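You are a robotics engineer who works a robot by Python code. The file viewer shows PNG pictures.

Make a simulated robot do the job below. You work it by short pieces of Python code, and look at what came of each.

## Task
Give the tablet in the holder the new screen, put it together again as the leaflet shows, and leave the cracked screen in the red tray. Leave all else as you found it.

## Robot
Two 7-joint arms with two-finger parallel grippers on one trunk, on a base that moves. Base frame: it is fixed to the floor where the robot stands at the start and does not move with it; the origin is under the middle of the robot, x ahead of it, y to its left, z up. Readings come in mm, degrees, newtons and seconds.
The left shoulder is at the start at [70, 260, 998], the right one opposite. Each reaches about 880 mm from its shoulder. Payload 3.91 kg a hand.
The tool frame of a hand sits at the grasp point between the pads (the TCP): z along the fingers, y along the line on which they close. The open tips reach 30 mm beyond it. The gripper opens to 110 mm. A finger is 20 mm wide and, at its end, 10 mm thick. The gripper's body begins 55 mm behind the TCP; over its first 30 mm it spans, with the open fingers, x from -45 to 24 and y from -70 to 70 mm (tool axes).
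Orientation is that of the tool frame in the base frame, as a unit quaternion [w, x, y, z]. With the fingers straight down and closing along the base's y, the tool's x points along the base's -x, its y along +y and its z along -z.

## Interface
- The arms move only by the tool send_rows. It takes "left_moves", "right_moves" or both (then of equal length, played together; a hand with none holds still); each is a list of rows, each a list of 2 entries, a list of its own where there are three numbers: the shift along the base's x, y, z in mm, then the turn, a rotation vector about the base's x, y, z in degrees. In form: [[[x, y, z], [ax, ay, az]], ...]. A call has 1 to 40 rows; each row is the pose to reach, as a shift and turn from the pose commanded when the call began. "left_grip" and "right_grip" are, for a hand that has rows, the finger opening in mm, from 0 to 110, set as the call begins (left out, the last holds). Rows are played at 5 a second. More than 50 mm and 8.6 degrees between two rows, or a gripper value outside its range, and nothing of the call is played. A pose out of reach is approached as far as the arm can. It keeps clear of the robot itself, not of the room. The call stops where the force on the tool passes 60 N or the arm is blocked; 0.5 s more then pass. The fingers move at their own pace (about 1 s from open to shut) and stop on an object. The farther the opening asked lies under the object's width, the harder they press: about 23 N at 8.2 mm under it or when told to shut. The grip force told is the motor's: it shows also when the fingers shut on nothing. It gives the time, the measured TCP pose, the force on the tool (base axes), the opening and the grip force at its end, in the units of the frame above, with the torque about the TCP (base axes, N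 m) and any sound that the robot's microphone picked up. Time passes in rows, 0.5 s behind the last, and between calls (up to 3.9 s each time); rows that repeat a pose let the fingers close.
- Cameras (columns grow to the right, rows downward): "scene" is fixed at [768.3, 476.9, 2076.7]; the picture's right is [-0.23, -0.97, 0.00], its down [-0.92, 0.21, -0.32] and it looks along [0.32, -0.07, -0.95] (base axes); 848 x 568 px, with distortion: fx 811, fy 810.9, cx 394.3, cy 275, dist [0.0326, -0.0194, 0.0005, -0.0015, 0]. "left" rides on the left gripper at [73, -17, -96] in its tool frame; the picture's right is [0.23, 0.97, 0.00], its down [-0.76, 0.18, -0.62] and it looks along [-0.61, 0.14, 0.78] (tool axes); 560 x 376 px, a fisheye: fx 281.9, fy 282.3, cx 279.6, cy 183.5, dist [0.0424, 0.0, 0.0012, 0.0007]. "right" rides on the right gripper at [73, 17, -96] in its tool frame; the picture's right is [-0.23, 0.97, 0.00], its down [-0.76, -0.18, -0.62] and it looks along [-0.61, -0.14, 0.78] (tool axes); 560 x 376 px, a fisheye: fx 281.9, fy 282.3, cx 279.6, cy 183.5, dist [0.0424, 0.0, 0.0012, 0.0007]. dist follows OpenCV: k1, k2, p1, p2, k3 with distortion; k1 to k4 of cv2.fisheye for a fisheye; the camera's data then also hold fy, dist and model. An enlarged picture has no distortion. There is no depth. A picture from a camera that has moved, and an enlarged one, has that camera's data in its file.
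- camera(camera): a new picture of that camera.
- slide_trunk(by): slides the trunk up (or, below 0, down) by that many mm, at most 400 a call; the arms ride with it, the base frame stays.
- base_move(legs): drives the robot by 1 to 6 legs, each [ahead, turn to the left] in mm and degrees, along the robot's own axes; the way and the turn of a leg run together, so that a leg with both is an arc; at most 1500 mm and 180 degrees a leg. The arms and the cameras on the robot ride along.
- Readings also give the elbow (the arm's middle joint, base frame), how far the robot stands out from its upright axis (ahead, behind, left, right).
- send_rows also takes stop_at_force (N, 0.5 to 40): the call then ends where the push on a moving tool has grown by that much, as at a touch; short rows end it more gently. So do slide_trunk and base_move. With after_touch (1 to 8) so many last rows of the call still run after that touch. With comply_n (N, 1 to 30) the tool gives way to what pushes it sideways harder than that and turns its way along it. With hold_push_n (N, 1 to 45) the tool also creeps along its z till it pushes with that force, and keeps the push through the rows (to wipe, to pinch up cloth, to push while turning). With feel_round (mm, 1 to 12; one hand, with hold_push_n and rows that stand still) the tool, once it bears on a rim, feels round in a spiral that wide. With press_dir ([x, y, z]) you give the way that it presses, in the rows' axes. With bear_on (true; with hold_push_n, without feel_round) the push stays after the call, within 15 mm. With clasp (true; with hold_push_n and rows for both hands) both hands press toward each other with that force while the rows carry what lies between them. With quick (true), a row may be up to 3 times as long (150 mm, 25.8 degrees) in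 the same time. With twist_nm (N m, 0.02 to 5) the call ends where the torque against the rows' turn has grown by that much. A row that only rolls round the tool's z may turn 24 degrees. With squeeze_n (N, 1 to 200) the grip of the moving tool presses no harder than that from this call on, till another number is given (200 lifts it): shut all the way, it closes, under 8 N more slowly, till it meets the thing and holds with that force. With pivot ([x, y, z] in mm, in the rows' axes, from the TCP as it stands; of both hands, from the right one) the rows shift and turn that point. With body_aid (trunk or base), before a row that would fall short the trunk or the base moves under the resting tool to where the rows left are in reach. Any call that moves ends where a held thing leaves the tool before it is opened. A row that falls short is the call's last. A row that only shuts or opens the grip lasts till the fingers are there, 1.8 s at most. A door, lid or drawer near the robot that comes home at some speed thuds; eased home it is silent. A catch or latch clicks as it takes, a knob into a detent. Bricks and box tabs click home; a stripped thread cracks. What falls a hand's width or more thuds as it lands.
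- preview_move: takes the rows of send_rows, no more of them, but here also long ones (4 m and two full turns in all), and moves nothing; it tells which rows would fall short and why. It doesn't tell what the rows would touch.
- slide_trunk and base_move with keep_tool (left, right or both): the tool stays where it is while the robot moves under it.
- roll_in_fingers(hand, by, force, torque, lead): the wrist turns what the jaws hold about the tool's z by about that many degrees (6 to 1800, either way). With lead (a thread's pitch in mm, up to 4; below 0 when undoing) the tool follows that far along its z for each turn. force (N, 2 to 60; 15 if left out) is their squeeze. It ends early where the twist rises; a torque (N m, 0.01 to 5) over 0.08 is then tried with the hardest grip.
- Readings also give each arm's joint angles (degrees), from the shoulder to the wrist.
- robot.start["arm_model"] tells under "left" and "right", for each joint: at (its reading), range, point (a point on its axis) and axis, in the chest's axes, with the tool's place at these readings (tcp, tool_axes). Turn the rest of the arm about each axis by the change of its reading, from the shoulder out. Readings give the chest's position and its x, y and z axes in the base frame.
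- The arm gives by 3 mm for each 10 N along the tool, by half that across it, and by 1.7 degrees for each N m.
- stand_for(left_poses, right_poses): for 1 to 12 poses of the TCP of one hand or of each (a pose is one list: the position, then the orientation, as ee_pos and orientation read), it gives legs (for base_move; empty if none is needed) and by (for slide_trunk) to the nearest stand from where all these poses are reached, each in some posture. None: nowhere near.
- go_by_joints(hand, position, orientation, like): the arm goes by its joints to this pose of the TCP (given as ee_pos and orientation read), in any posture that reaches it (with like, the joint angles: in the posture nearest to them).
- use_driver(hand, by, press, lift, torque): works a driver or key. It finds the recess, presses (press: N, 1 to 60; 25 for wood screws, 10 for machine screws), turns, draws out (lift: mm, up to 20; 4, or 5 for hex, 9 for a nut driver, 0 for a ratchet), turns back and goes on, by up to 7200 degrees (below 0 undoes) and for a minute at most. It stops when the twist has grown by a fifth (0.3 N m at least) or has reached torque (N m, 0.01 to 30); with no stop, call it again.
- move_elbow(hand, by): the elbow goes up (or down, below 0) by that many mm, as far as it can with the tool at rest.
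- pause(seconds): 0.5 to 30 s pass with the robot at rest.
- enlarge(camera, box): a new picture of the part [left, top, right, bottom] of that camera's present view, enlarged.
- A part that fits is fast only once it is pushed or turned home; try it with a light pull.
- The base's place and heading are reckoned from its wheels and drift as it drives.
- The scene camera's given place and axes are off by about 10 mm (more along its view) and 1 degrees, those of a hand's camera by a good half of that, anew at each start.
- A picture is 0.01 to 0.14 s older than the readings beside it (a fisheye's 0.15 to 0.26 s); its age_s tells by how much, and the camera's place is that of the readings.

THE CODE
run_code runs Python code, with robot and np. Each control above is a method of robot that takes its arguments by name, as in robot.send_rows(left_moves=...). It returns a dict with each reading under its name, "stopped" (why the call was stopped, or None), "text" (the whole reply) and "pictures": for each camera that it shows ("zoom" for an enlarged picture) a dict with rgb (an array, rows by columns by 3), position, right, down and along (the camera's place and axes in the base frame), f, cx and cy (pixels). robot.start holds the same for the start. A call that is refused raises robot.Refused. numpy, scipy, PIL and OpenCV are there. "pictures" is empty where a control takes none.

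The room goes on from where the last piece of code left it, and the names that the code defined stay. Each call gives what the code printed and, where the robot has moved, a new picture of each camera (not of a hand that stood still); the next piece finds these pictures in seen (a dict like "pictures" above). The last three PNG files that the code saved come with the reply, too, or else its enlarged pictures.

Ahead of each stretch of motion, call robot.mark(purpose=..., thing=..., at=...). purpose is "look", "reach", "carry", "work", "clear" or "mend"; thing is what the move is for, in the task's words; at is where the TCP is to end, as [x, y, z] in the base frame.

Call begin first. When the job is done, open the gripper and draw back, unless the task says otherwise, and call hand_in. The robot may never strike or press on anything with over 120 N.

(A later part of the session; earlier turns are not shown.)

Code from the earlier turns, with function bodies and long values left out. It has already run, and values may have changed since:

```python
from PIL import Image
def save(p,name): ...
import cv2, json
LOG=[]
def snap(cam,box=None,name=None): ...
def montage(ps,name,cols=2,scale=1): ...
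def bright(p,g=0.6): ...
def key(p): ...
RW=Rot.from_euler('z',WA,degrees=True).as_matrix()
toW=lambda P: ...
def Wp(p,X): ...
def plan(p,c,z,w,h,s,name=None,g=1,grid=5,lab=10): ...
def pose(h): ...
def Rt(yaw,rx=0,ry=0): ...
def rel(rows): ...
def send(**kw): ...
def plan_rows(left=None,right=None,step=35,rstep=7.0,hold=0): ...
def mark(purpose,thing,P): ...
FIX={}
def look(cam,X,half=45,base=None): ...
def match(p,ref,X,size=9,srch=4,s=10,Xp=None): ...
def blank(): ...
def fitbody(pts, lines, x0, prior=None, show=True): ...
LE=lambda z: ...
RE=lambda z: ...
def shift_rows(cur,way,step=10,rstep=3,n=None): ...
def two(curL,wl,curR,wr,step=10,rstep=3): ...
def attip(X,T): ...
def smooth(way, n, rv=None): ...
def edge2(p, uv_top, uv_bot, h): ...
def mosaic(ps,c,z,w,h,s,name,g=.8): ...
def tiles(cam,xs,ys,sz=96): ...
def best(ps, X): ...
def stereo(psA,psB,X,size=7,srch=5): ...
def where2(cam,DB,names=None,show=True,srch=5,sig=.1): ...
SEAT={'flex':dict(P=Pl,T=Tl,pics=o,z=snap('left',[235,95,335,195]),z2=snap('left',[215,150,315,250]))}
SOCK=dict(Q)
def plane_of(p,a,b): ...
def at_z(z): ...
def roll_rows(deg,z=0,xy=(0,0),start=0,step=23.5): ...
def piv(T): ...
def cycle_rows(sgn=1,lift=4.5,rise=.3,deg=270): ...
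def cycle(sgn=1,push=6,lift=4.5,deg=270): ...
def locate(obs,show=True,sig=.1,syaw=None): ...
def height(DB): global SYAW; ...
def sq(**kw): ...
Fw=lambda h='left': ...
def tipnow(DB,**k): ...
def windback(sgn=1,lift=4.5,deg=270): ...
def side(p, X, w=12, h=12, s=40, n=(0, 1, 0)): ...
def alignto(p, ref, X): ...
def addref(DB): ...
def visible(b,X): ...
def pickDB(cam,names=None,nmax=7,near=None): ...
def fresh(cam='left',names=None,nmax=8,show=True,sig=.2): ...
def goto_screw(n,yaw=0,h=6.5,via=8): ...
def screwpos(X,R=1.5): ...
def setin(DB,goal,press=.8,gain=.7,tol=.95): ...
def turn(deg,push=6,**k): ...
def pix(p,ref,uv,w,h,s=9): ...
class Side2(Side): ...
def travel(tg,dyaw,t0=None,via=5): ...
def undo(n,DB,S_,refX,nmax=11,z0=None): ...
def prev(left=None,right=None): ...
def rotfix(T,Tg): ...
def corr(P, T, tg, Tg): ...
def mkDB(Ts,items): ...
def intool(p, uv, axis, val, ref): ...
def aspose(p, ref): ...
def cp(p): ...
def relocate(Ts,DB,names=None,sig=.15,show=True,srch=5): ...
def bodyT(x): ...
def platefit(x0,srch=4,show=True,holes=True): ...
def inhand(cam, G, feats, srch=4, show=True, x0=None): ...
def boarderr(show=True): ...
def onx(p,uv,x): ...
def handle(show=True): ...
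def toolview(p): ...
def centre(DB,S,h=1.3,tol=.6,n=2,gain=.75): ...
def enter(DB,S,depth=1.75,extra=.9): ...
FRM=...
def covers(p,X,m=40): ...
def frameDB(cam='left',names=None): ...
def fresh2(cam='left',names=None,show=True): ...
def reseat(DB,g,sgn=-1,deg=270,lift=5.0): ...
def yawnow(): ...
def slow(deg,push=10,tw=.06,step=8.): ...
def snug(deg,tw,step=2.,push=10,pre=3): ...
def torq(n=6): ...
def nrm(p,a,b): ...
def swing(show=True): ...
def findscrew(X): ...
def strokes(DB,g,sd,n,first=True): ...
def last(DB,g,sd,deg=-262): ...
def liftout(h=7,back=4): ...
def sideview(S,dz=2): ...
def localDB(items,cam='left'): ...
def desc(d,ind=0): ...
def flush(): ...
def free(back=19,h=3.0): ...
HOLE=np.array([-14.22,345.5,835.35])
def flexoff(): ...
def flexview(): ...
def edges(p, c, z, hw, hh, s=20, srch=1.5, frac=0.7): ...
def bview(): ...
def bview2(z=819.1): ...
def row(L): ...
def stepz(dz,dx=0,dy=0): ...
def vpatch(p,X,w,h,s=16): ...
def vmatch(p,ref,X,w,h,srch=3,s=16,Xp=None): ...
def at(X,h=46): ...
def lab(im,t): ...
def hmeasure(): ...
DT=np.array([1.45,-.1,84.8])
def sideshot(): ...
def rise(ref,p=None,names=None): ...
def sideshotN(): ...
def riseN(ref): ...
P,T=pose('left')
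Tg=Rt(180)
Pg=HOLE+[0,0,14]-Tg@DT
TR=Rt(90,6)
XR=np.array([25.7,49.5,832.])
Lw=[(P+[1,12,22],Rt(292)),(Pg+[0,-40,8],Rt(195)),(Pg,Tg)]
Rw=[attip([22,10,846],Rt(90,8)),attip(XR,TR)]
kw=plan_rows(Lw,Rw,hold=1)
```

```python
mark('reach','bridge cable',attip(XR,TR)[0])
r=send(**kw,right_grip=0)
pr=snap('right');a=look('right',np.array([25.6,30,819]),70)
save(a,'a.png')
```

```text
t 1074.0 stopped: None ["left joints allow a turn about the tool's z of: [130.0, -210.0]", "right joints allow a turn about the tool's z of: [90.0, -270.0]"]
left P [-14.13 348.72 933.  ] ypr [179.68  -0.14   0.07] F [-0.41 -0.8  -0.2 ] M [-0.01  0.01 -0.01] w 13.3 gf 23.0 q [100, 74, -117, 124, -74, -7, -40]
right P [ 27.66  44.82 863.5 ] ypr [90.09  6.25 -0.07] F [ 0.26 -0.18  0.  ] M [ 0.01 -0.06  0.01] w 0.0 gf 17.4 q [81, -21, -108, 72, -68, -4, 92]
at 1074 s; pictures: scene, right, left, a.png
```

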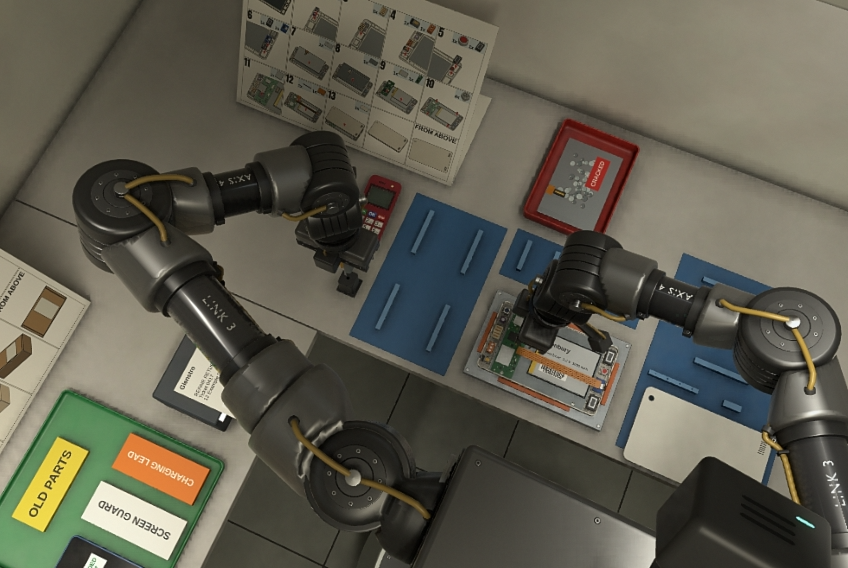

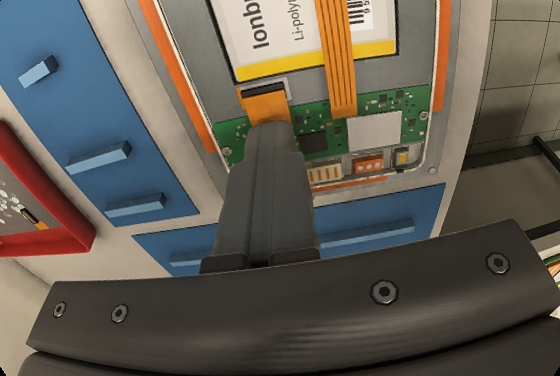

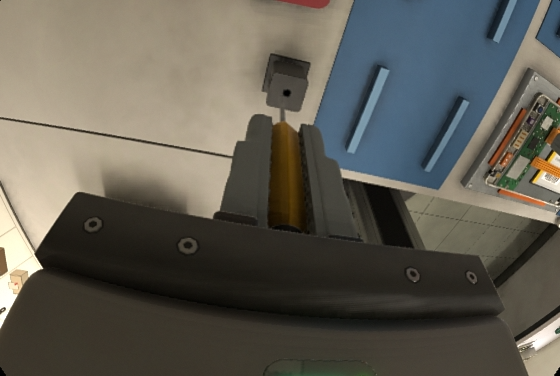

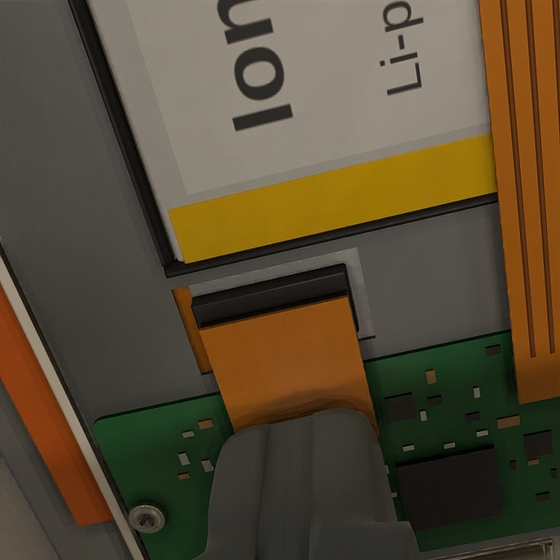

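```python
b=snap('right',[232,72,298,138]);
Image.fromarray(cv2.resize(bright(b,.6),None,fx=1.8,fy=1.8,interpolation=cv2.INTER_CUBIC)).save('a.png')
print([k for k in SEAT], [k for k in SOCK] if isinstance(SOCK,dict) else type(SOCK))
print(desc(SEAT['bridge']));print(desc(SOCK))
print(desc(FRM))
```

```text
['flex', 'bridge', 'driver', 'board', 'battery', 'plate', 'screen', 'newscreen'] ['l', 'r1', 'r2', 'bridge']
{P: [ 25.75  33.42 847.1 ], T: [[ 0.  1.  0.]
 [ 1. -0.  0.]
 [ 0.  0. -1.]], pics: {dots: <pic left tip [ 25.89  33.44 817.1 ] ypr [-90.14   0.05  -0.27] w 20.9>, sim: <pic left tip [ 25.89  33.44 817.1 ] ypr [-90.14   0.05  -0.27] w 20.9>, purple: <pic left tip [ 25.89  33.44 817.1 ] ypr [-90.14   0.05  -0.27] w 20.9>, cam: <pic left tip [ 25.89  33.44 817.1 ] ypr [-90.14   0.05  -0.27] w 20.9>, bFL: <pic left tip [ 25.89  33.44 817.1 ] ypr [-90.14   0.05  -0.27] w 20.9>, fNL: <pic left tip [ 25.89  33.44 817.1 ] ypr [-90.14   0.05  -0.27] w 20.9>, fFL: <pic left tip [ 25.89  33.44 817.1 ] ypr [-90.14   0.05  -0.27] w 20.9>, base: <pic left tip [ 25.89  33.44 817.1 ] ypr [-90.14   0.05  -0.27] w 20.9>}, z: <pic left tip [ 25.89  33.44 817.1 ] ypr [-90.14   0.05  -0.27] w 20.9>}
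{l: <pic left tip [-10.13  32.67 828.13] ypr [-89.75  -0.03  -0.11] w 12.4>, r1: <pic right tip [ -1.93 -37.68 820.99] ypr [89.8  22.42 -0.14] w 88.2>, r2: <pic right tip [ -1.93 -37.68 820.99] ypr [89.8  22.42 -0.14] w 88.2>, bridge: {l0: <pic left tip [ 25.89  33.44 817.1 ] ypr [-90.14   0.05  -0.27] w 20.9>, l: <pic left tip [ 24.63  33.78 829.89] ypr [-90.18  -0.05  -0.12] w 19.8>, r1: <pic right tip [ -2.12 -37.75 821.86] ypr [89.87 22.34 -0.23] w 88.2>}}
{purple: [[27.1, 88.8, 816.9], 7], cam: [[44.1, 88.6, 818.6], 8], sim: [[4, 88.5, 817.4], [12, 18]], dots: [[-24, 88.6, 817.2], [8, 16]], yellow: [[-45, 86, 817], 8], spkF: [[40, -89.5, 817.4], [10, 16]], spkN: [[-40.5, -89.3, 817.4], [10, 16]], usb: [[-10.4, -91, 817], [12, 12]], red: [[14, -90, 819], 7]}
at 1074 s; pictures: a.png
```

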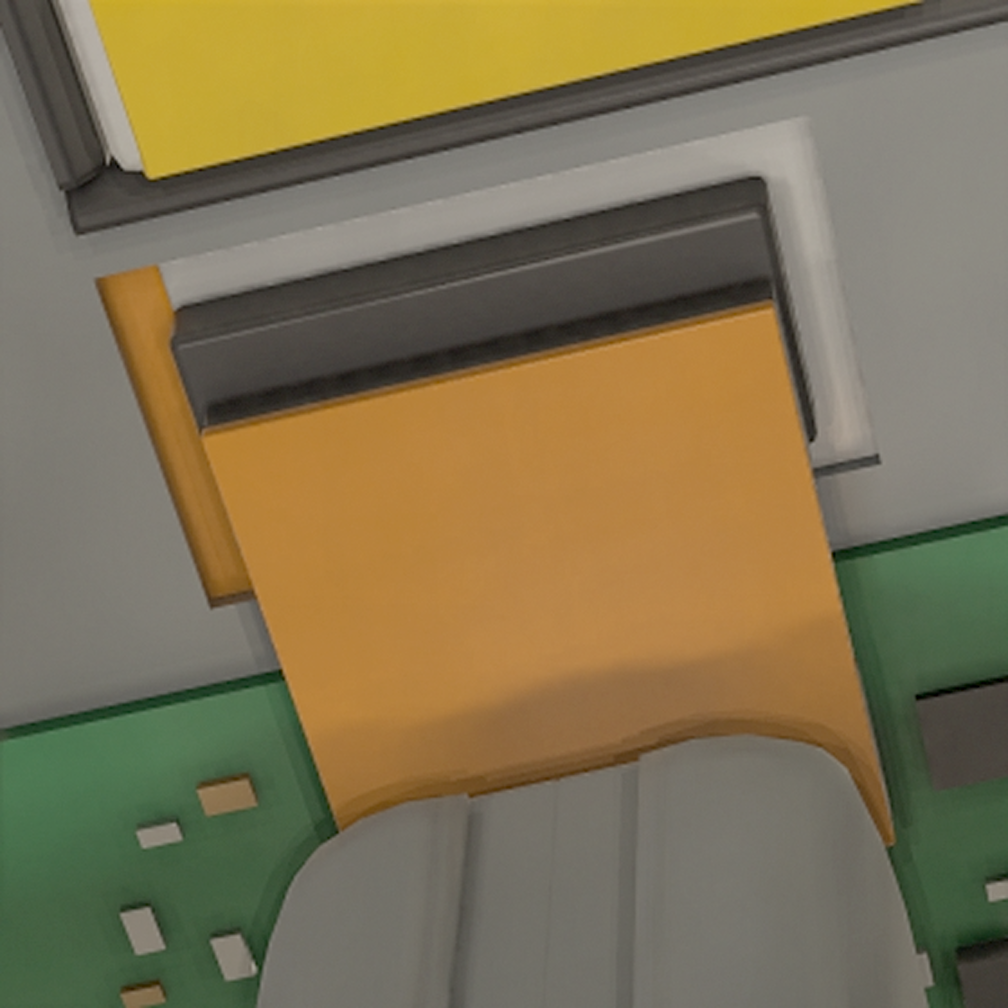

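```python
P,T,D=fresh2('right')
pz=look('right',np.array([26,33,818]),45)
ims=[plan(pz,(26,36),817,36,36,18,None,.7,1,5),plan(SOCK['bridge']['r1'],(26,36),817,36,36,18,None,.7,1,5),plan(SOCK['bridge']['l'],(26,36),817,36,36,18,None,.7,1,5),
 plan(pz,(26,36),819.1,36,36,18,None,.7,1,5),plan(SEAT['bridge']['z'],(26,36),819.1,36,36,18,None,.7,1,5),plan(SOCK['r1'],(26,36),819.1,36,36,18,None,.7,1,5)]
montage(ims,'a.png',3)
```

```text
right TCP [ 25.17  42.56 863.01] ypr [90.19  6.21 -0.06] tip [ 25.2   45.8  833.19] corr [-0.01 -0.03  0.05 -1.93 -1.74 -1.18] res [0.3  0.06 0.23]
  ncc {'sim': 0.93, 'dots': 0.73, 'yellow': 0.72}
at 1074 s; pictures: a.png
```

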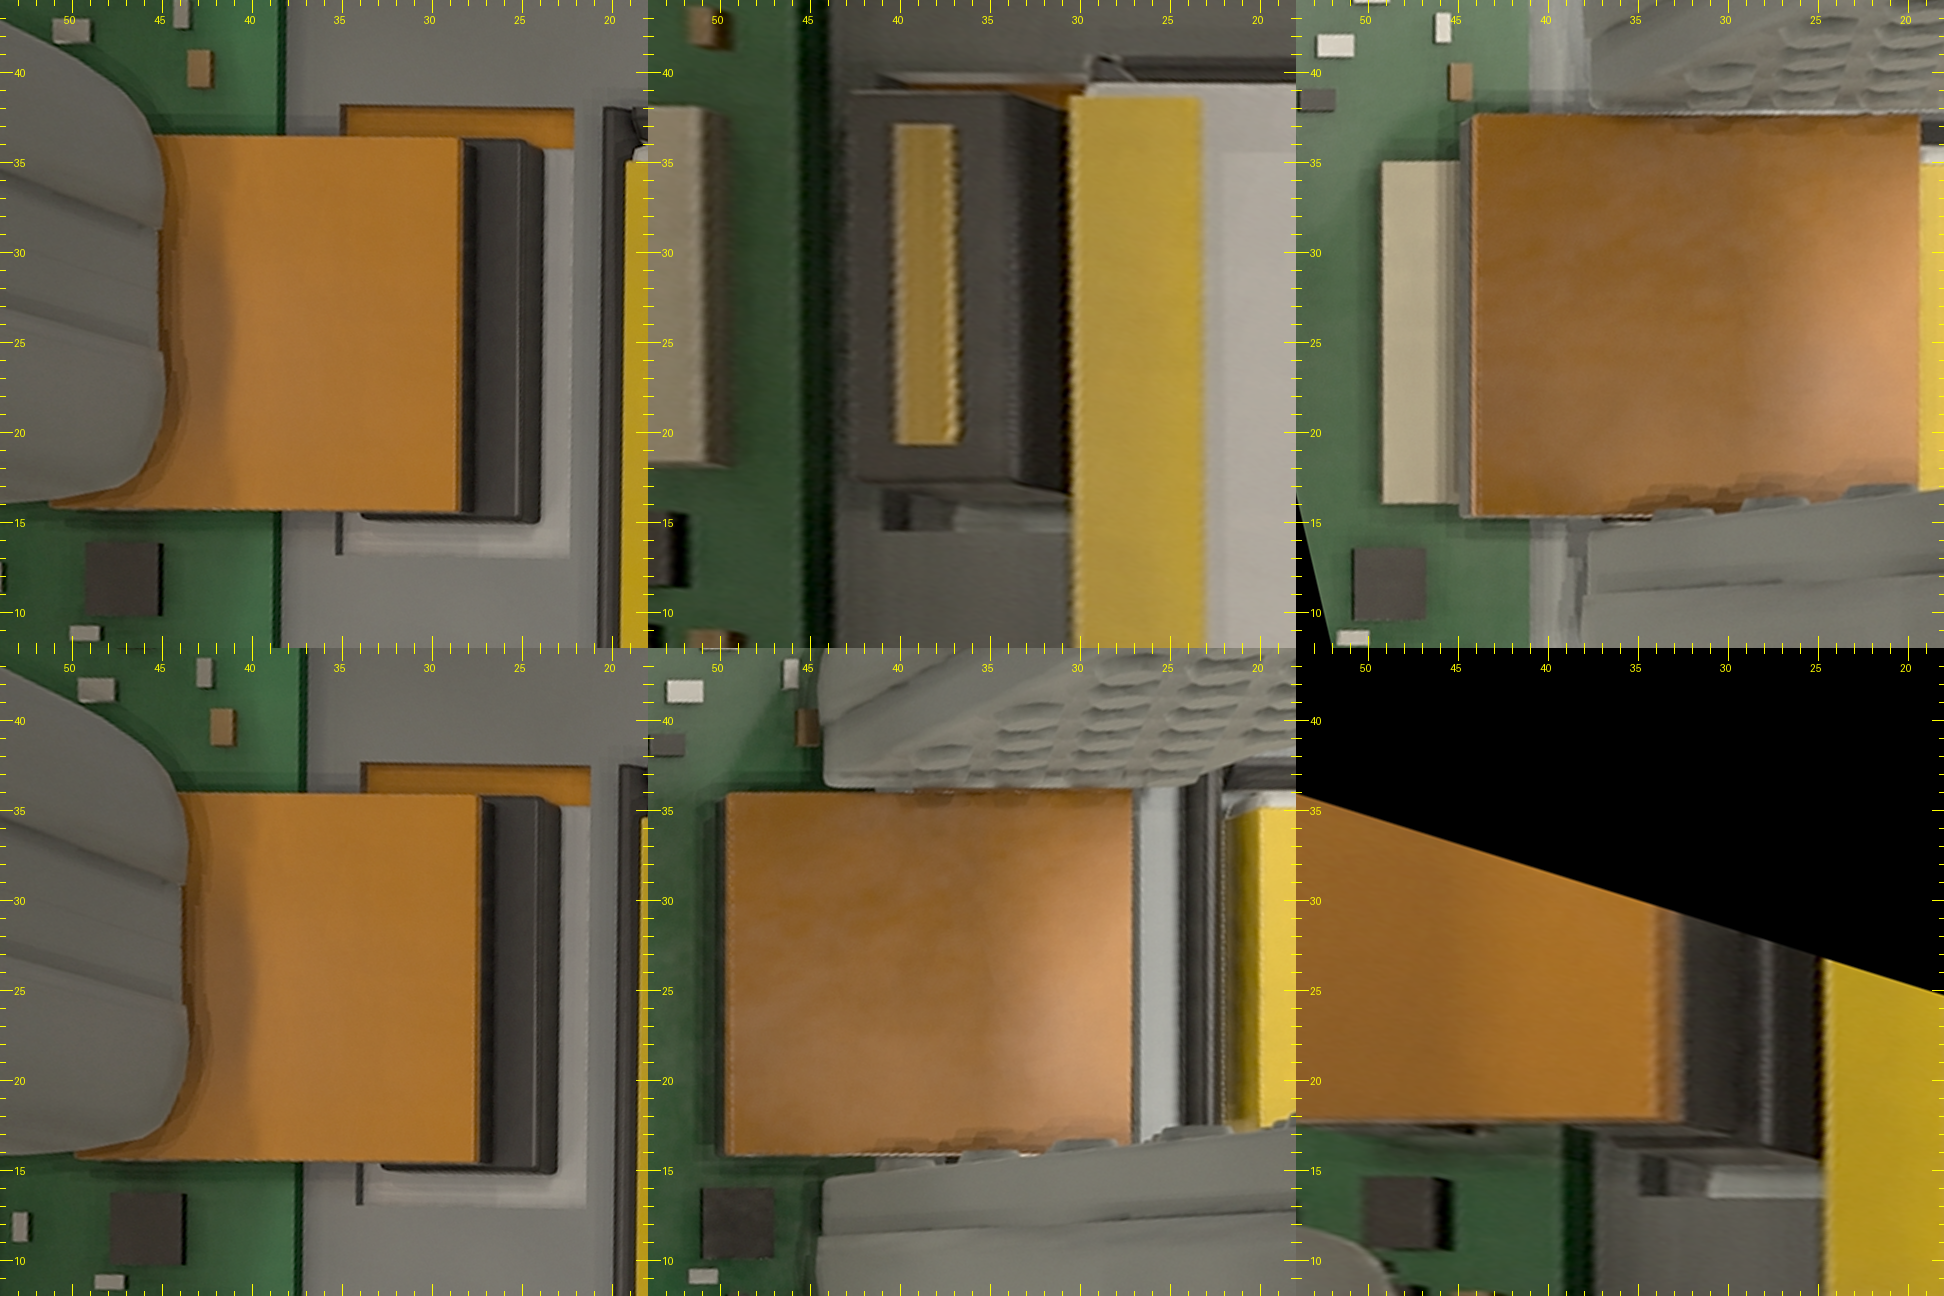

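```python
mark('work','bridge cable',attip([25.6,49.5,820],TR)[0])
rows=[[[.2,2,-3]],[[.4,3.8,-7]],[[.4,4,-9.5]]]+[[[.4,4,-z]] for z in np.arange(10.5,17.6,.7)]
r=send(right_moves=rel(rows),stop_at_force=8)
FIX.pop(key(snap('right')),None)
P,T,D=fresh2('right')
b=look('right',np.array([26,30,818]),33);Image.fromarray(cv2.resize(bright(b,.6),None,fx=1.5,fy=1.5,interpolation=cv2.INTER_CUBIC)).save('a.png')
```

```text
t 1076.2 stopped: stopped in row 9 (right hand): the force on the tool changed by as much as was asked; the commanded pose now lies on the row's line, as far along as the tool got ["right joints allow a turn about the tool's z of: [90.0, -260.0]", "stopped in row 9 (right hand): the force on the tool changed by as much as was asked; the commanded pose now lies on the row's line, as far along as the tool got"]
right P [ 25.86  49.96 852.  ] ypr [90.09  6.25 -0.07] F [ 0.47 -0.64 -0.1 ] M [-0.   -0.01  0.02] w 0.0 gf 17.7 q [80, -22, -108, 70, -67, -4, 90]
right TCP [ 24.9   48.49 851.8 ] ypr [90.16  6.18 -0.07] tip [ 24.93  51.72 821.98] corr [-0.01 -0.02  0.01  0.89 -1.52 -1.14] res [0.14 0.16]
  ncc {'dots': 0.74, 'yellow': 0.69}
at 1076 s; pictures: scene, right, a.png
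```

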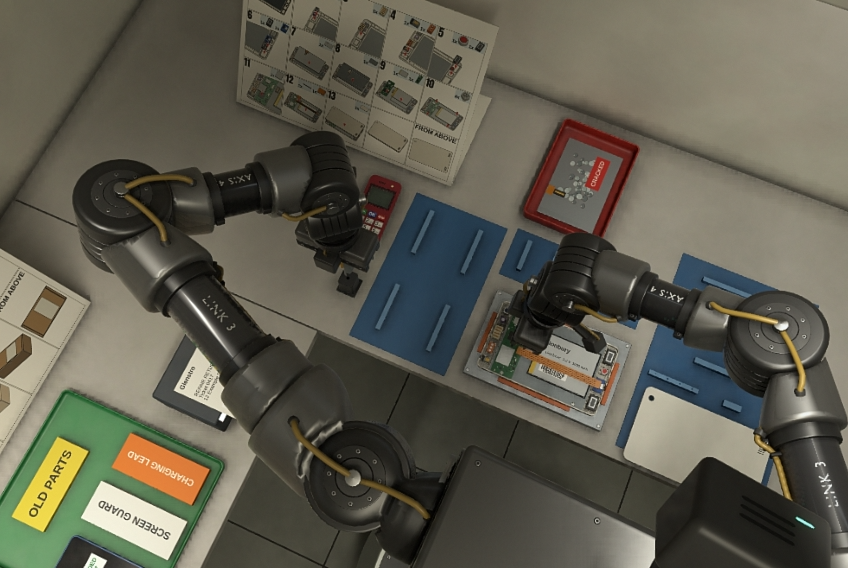

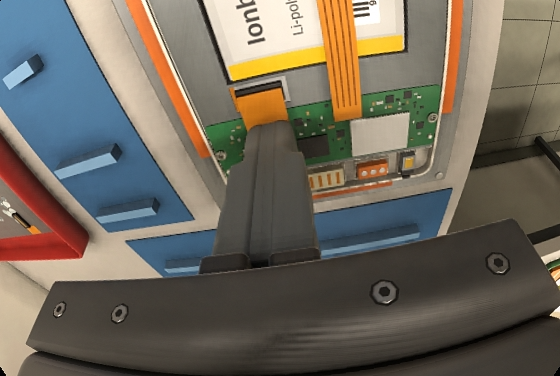

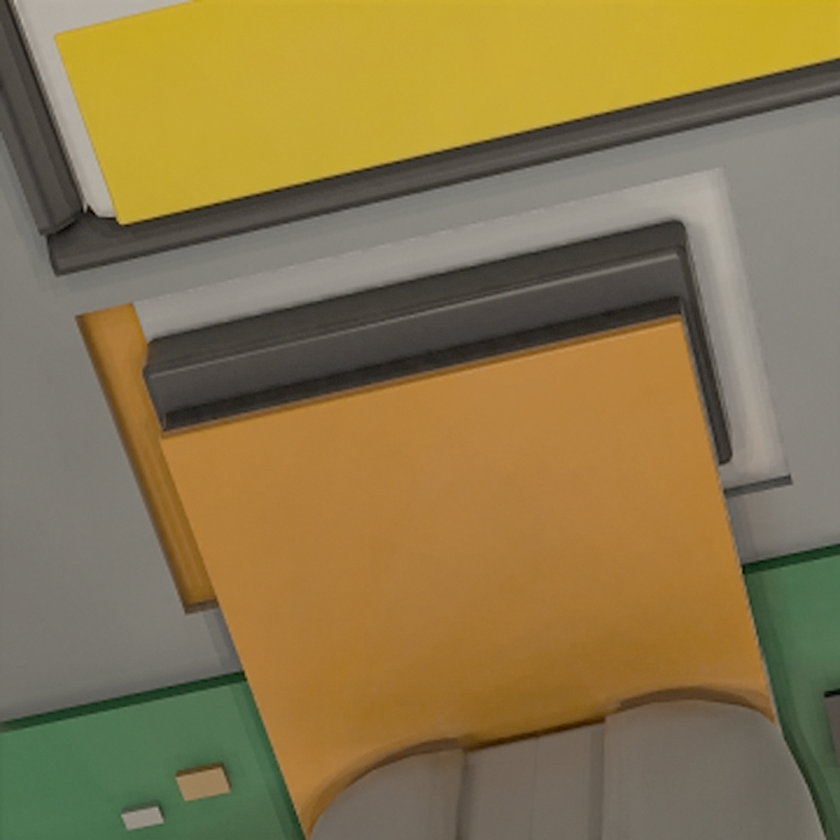

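```python
pz0=pz
pz=look('right',np.array([26,33,818]),45)
# board features as local reference (taken from the first look)
for nm,X,s in [('chip',[11.9,47.5,817],5),('smd',[40.2,43.5,816.5],4),('win',[14.5,24,815.1],4),('batt',[33,20,819.2],5),('sock',[17,26,817],3),('brN',[16,27.6,819.1],2.5),('brF',[35.6,27.6,819.1],2.5)]:
    u,c,Y=match(pz,pz0,np.array(X,float),s,3);print(nm,np.round(Y-X,2),round(c,2))
montage([plan(pz0,(26,36),819.1,36,36,18,None,.7,1,5),plan(pz,(26,36),819.1,36,36,18,None,.7,1,5)],'a.png',2)
```

```text
chip [-0.29  0.12  0.  ] 0.98
smd [-0.44  0.11  0.  ] 0.98
win [-0.28  0.15  0.  ] 0.98
batt [-0.44  0.26  0.  ] 0.98
sock [1.61 2.69 0.  ] 0.84
brN [-0.19 -0.66  0.  ] 0.94
brF [-0.38 -0.67  0.  ] 0.96
at 1076 s; pictures: a.png
```

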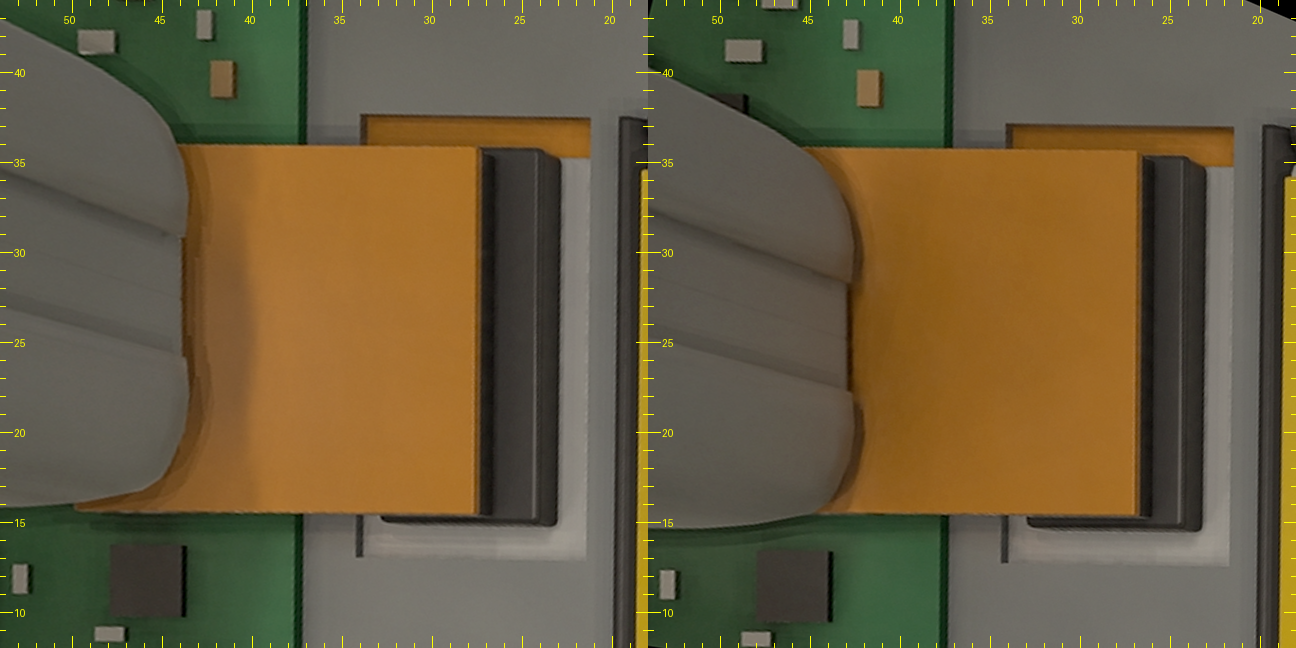

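```python
r=send(right_moves=rel([[[0,0,-z]] for z in (.6,1.4,2.2,3.0,3.6,3.8,3.8)]))
FIX.pop(key(snap('right')),None)
P,T,D=fresh2('right')
def bstate():
    pz=look('right',np.array([26,33,818]),45);o={}
    for nm,X,s in [('chip',[11.9,47.5,817],5),('smd',[40.2,43.5,816.5],4),('win',[14.5,24,815.1],4),('batt',[33,20,819.2],5),('brN',[16,27.6,819.1],2.5),('brF',[35.6,27.6,819.1],2.5)]:
        u,c,Y=match(pz,pz0,np.array(X,float),s,3);o[nm]=Y-X;print(nm,np.round(Y-X,2)[:2],round(c,2),end='; ')
    print('\nbridge vs board',np.round((o['brN']+o['brF']-o['chip']-o['smd'])[:2]/2,2))
    montage([plan(pz0,(26,36),819.1,36,36,18,None,.7,1,5),plan(pz,(26,36),819.1,36,36,18,None,.7,1,5)],'a.png',2);return pz
pz1=bstate()
```

```text
t 1077.7 stopped: None ["right joints allow a turn about the tool's z of: [90.0, -260.0]"]
right P [ 25.55  51.22 852.3 ] ypr [90.09  6.15 -0.02] F [ 0.61 -1.17 11.1 ] M [-0.06  0.    0.  ] w 0.0 gf 17.6 q [80, -22, -108, 69, -67, -4, 90]
right TCP [ 24.29  48.69 852.04] ypr [90.13  6.12 -0.19] tip [ 24.39  51.89 822.21] corr [-0.01 -0.04  0.05 -0.69 -2.39  0.65] res [0.35 0.03 0.56]
  ncc {'sim': 0.83, 'dots': 0.73, 'yellow': 0.53}
chip [-0.12 -0.1 ] 0.9; smd [ 0.11 -0.13] 0.97; win [-0.02  0.09] 0.97; batt [ 0.08 -0.19] 0.98; brN [-0.14  0.26] 0.92; brF [-0.02  0.35] 0.95; 
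bridge vs board [-0.08  0.41]
at 1078 s; pictures: scene, a.png
```

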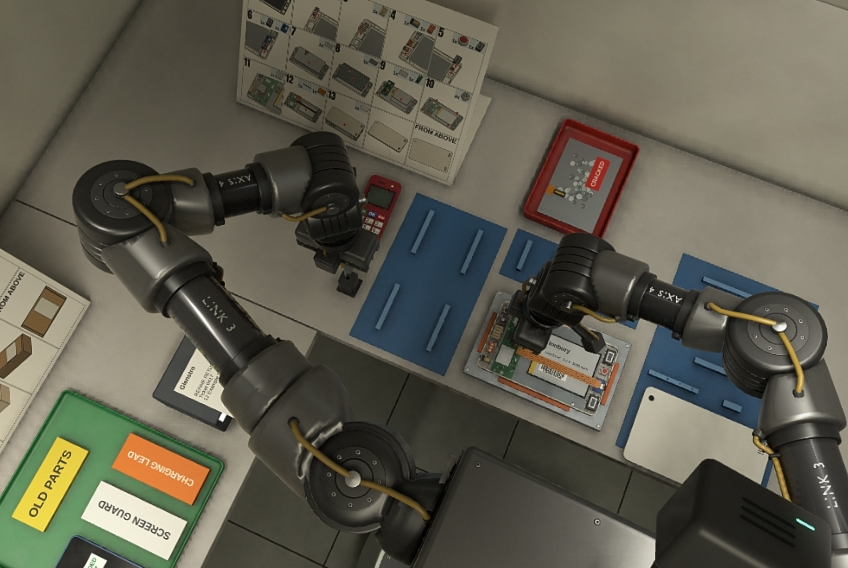

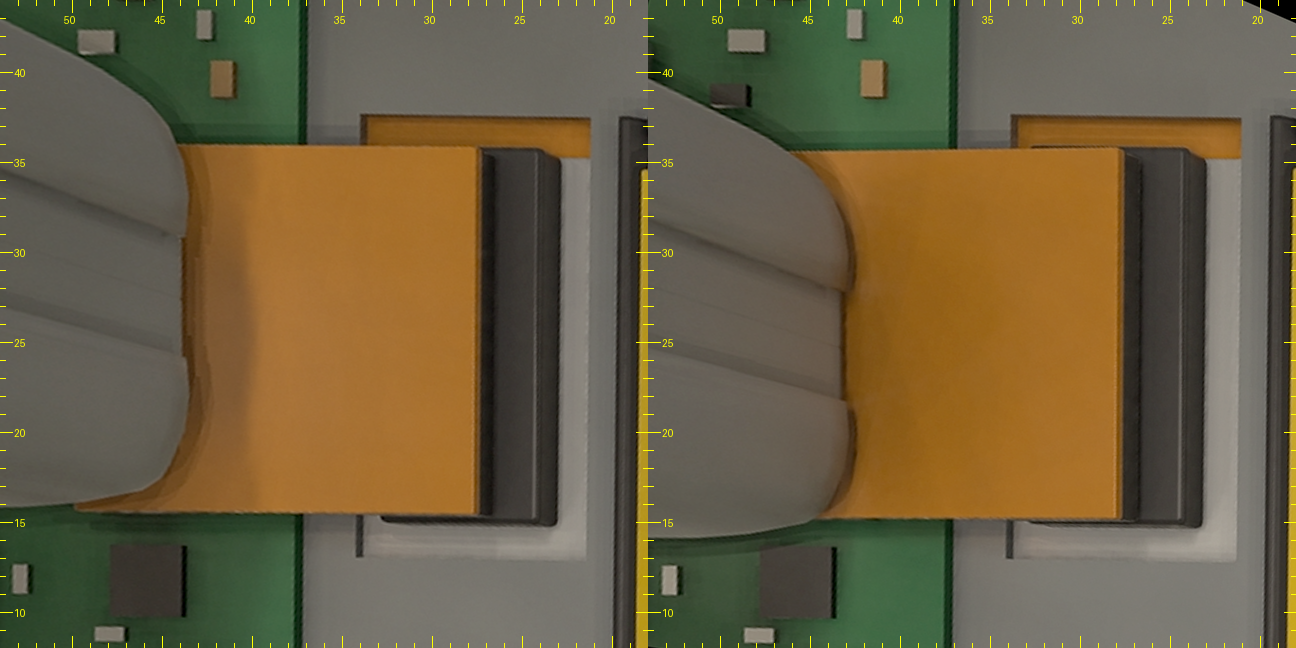

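```python
b=look('right',np.array([26,33,818]),33);Image.fromarray(cv2.resize(bright(b,.6),None,fx=1.6,fy=1.6,interpolation=cv2.INTER_CUBIC)).save('a.png')
pl=snap('left');print(Wp(pl,np.array([25.,45,820])))
c=look('left',np.array([25.,45,824]),25);Image.fromarray(cv2.resize(bright(c,.6),None,fx=1.6,fy=1.6,interpolation=cv2.INTER_CUBIC)).save('b.png')
```

```text
[[549.9  137.54]]
at 1078 s; pictures: a.png, b.png
```

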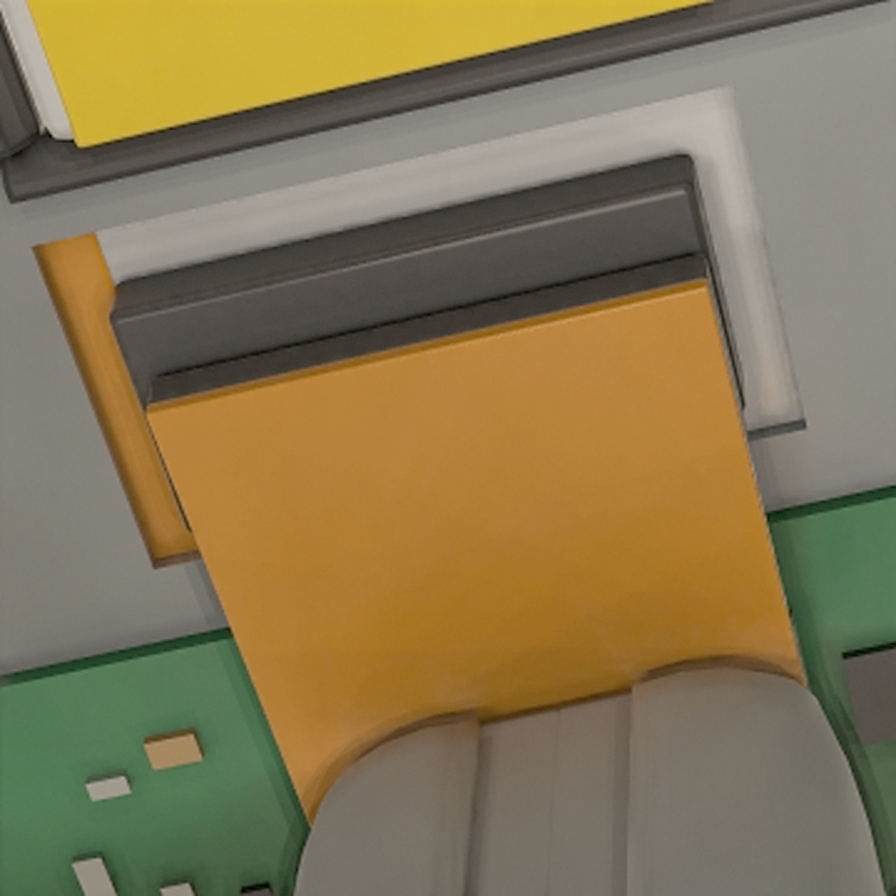

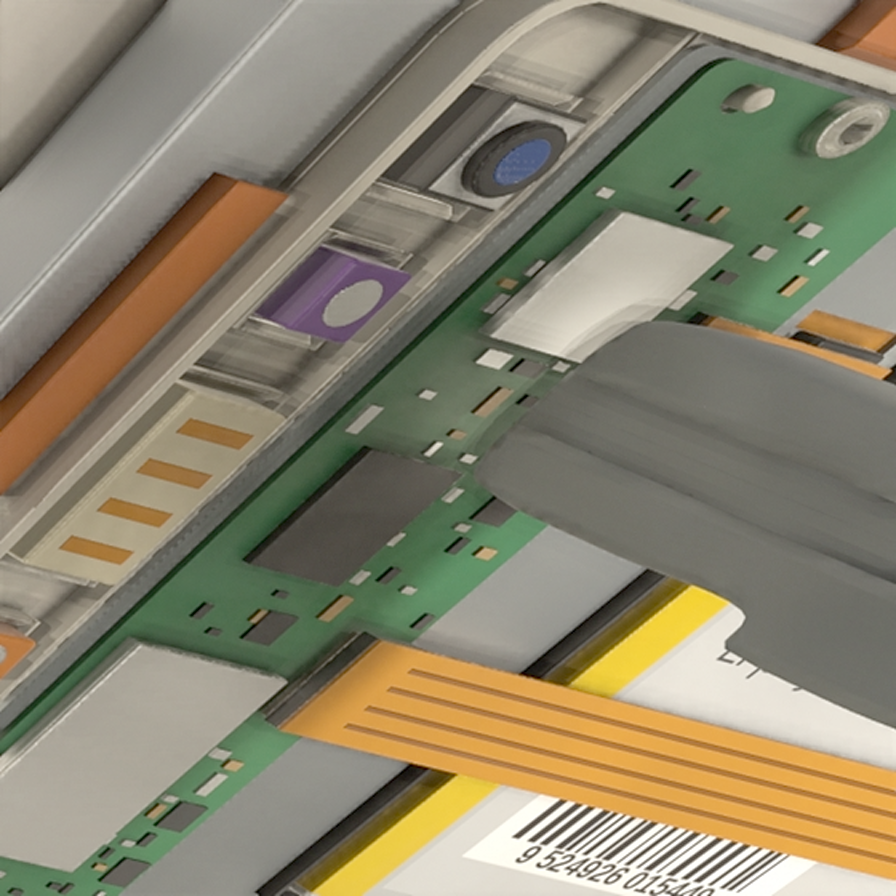

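```python
mark('work','bridge cable',attip([25.6,40.5,823],TR)[0])
r=send(right_moves=rel([[[0,.1,1]],[[0,.25,2.4]],[[0,.4,3.8]],[[0,.4,5.2]],[[.2,-1,6.5]],[[.8,-6,6.8]],[[1.2,-10.5,6.3]],[[1.2,-10.5,6.0]]]))
FIX.pop(key(snap('right')),None)
P,T,D=fresh2('right')
pz1=bstate()
```

```text
t 1079.5 stopped: None ["right joints allow a turn about the tool's z of: [90.0, -270.0]"]
right P [ 25.43  40.94 855.9 ] ypr [90.09  6.2  -0.17] F [-0.28  0.04 -0.4 ] M [0.02 0.   0.01] w 0.0 gf 17.6 q [80, -20, -108, 72, -67, -5, 91]
right TCP [ 25.51  40.38 855.98] ypr [90.11  6.36 -0.09] tip [ 25.56  43.7  826.16] corr [ 0.01 -0.03  0.05 -2.02  0.64  0.87] res [0.38 0.05 0.55]
  ncc {'sim': 0.9, 'dots': 0.72, 'yellow': 0.59}
chip [ 0.03 -0.34] 0.97; smd [3.  0.8] 0.71; win [ 0.02 -0.02] 0.96; batt [ 0.1  -0.48] 0.98; brN [ 0.02 -0.3 ] 0.99; brF [ 0.08 -0.29] 0.98; 
bridge vs board [-1.46 -0.53]
at 1079 s; pictures: scene, right, a.png
```

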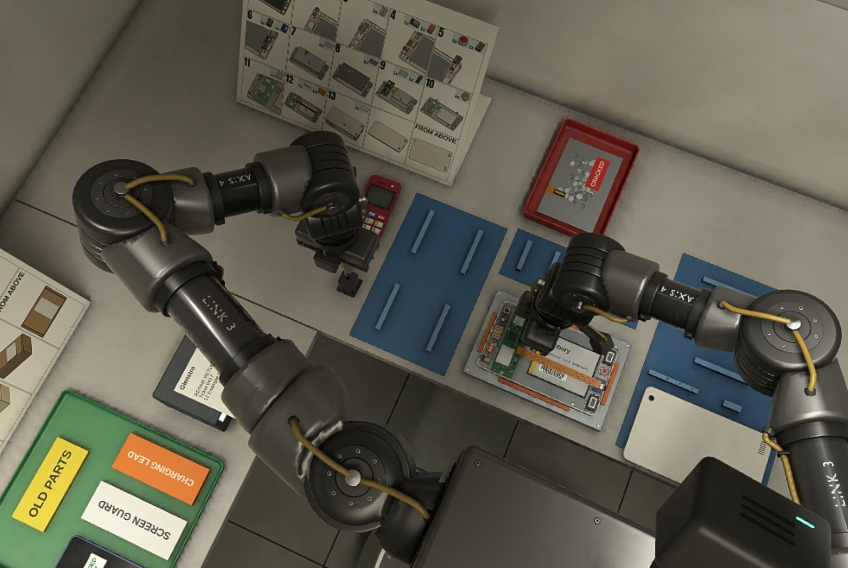

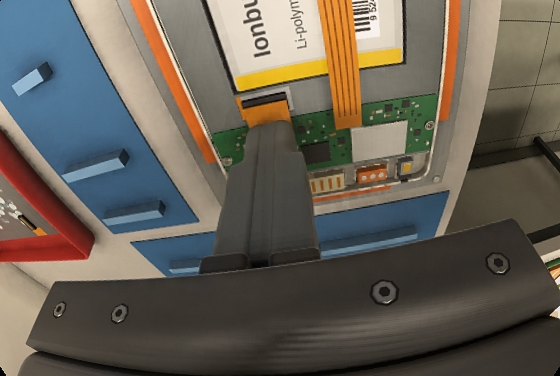

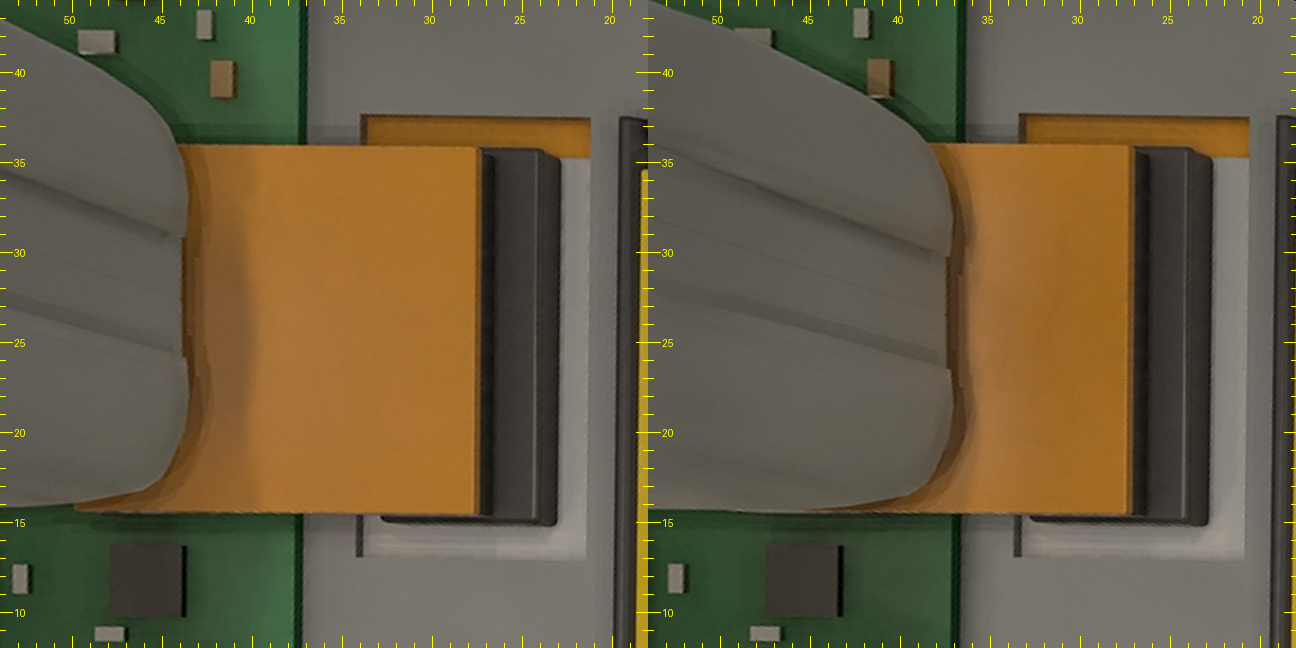

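```python
r=send(right_moves=rel([[[0,0,-1.5]],[[0,0,-3]],[[0,0,-4]],[[0,-.1,-4.8]],[[0,-.25,-5.6]],[[0,-.4,-6.4]],[[0,-.55,-7.2]],[[0,-.6,-7.5]],[[0,-.6,-7.5]]]))
FIX.pop(key(snap('right')),None)
P,T,D=fresh2('right')
pz1=bstate()
```

```text
t 1081.3 stopped: None ["right joints allow a turn about the tool's z of: [90.0, -270.0]", 'heard: snap']
right P [ 27.8   40.08 852.2 ] ypr [90.09  6.25 -0.33] F [-0.58  0.44 13.  ] M [-0.06  0.03  0.  ] w 0.0 gf 17.7 q [80, -20, -108, 72, -67, -5, 90]
right TCP [ 26.53  37.2  852.51] ypr [90.14  6.32 -0.16] tip [ 26.61  40.5  822.69] corr [-0.   -0.04  0.05 -1.07 -2.49  0.84] res [0.37 0.03 0.59]
  ncc {'sim': 0.9, 'dots': 0.72, 'yellow': 0.59}
chip [-0.07 -0.07] 0.97; smd [2.93 1.07] 0.61; win [ 0.05 -0.16] 0.98; batt [ 0.04 -0.22] 0.89; brN [ 0.09 -1.07] 0.99; brF [ 0.09 -1.13] 0.97; 
bridge vs board [-1.34 -1.6 ]
at 1081 s; pictures: scene, a.png
```

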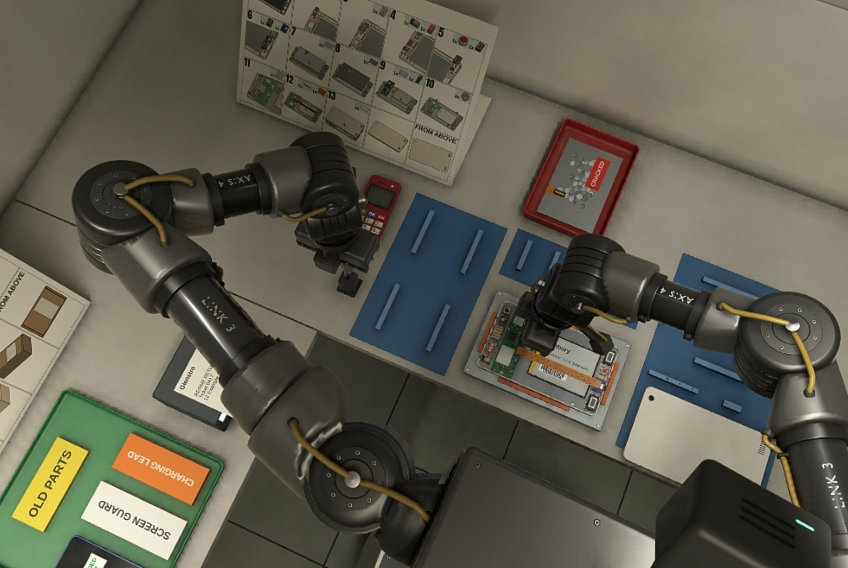

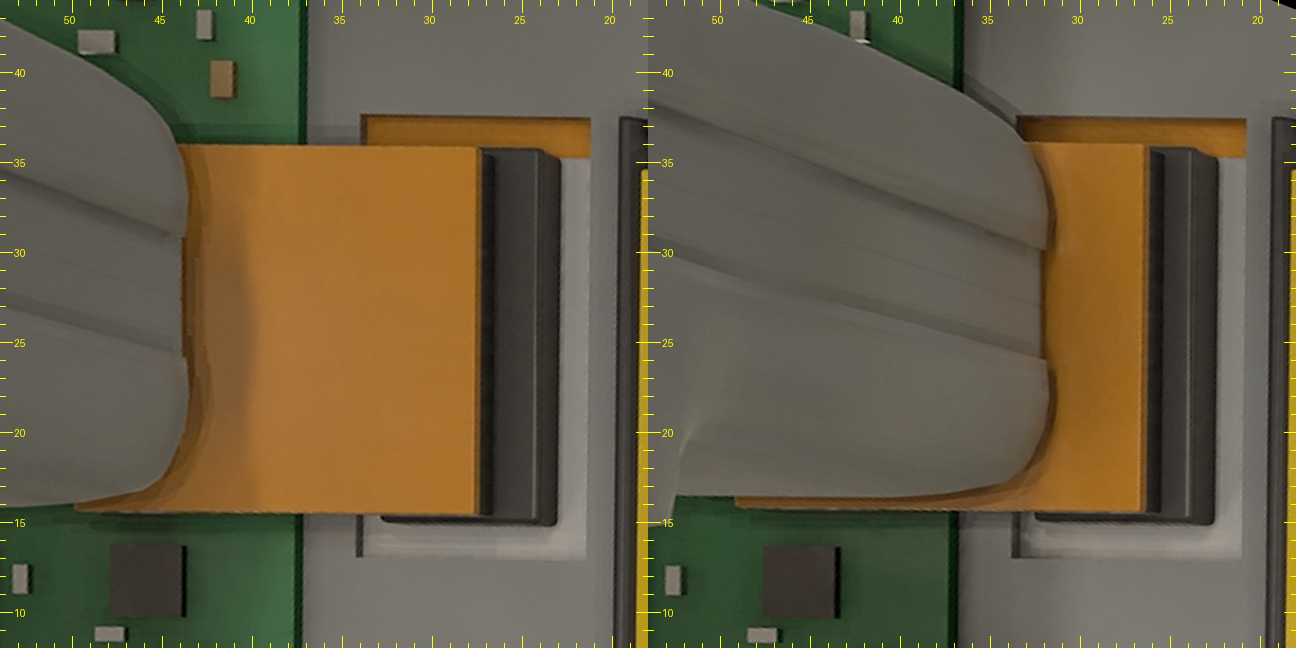

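```python
mark('clear','bridge cable',attip([26.6,40.5,832],TR)[0])
r=send(right_moves=rel([[[0,0,z]] for z in (.5,1.1,1.7,2.3,2.9,3.5,4.1,4.8,6,8,11,13)]))
FIX.pop(key(snap('right')),None)
P,T,D=fresh2('right')
pz1=bstate()
```

```text
t 1084.1 stopped: None ["right joints allow a turn about the tool's z of: [90.0, -270.0]", 'heard: pop']
right P [ 28.18  39.24 861.5 ] ypr [90.09  6.15 -0.02] F [-0.45  0.78  0.6 ] M [-0.01 -0.03  0.03] w 0.0 gf 17.4 q [80, -20, -107, 73, -68, -5, 91]
right TCP [ 26.41  36.03 861.09] ypr [90.12  6.22 -0.08] tip [ 26.45  39.28 831.27] corr [-0.01 -0.03  0.06 -2.49 -2.93 -0.21] res [0.36 0.02 0.59]
  ncc {'sim': 0.9, 'dots': 0.72, 'yellow': 0.59}
chip [-0.04 -0.12] 0.97; smd [3.   0.99] 0.6; win [ 0.06 -0.19] 0.99; batt [ 0.02 -0.23] 0.96; brN [ 0.18 -1.07] 0.92; brF [ 0.25 -1.1 ] 0.94; 
bridge vs board [-1.27 -1.52]
at 1084 s; pictures: scene, right, a.png
```

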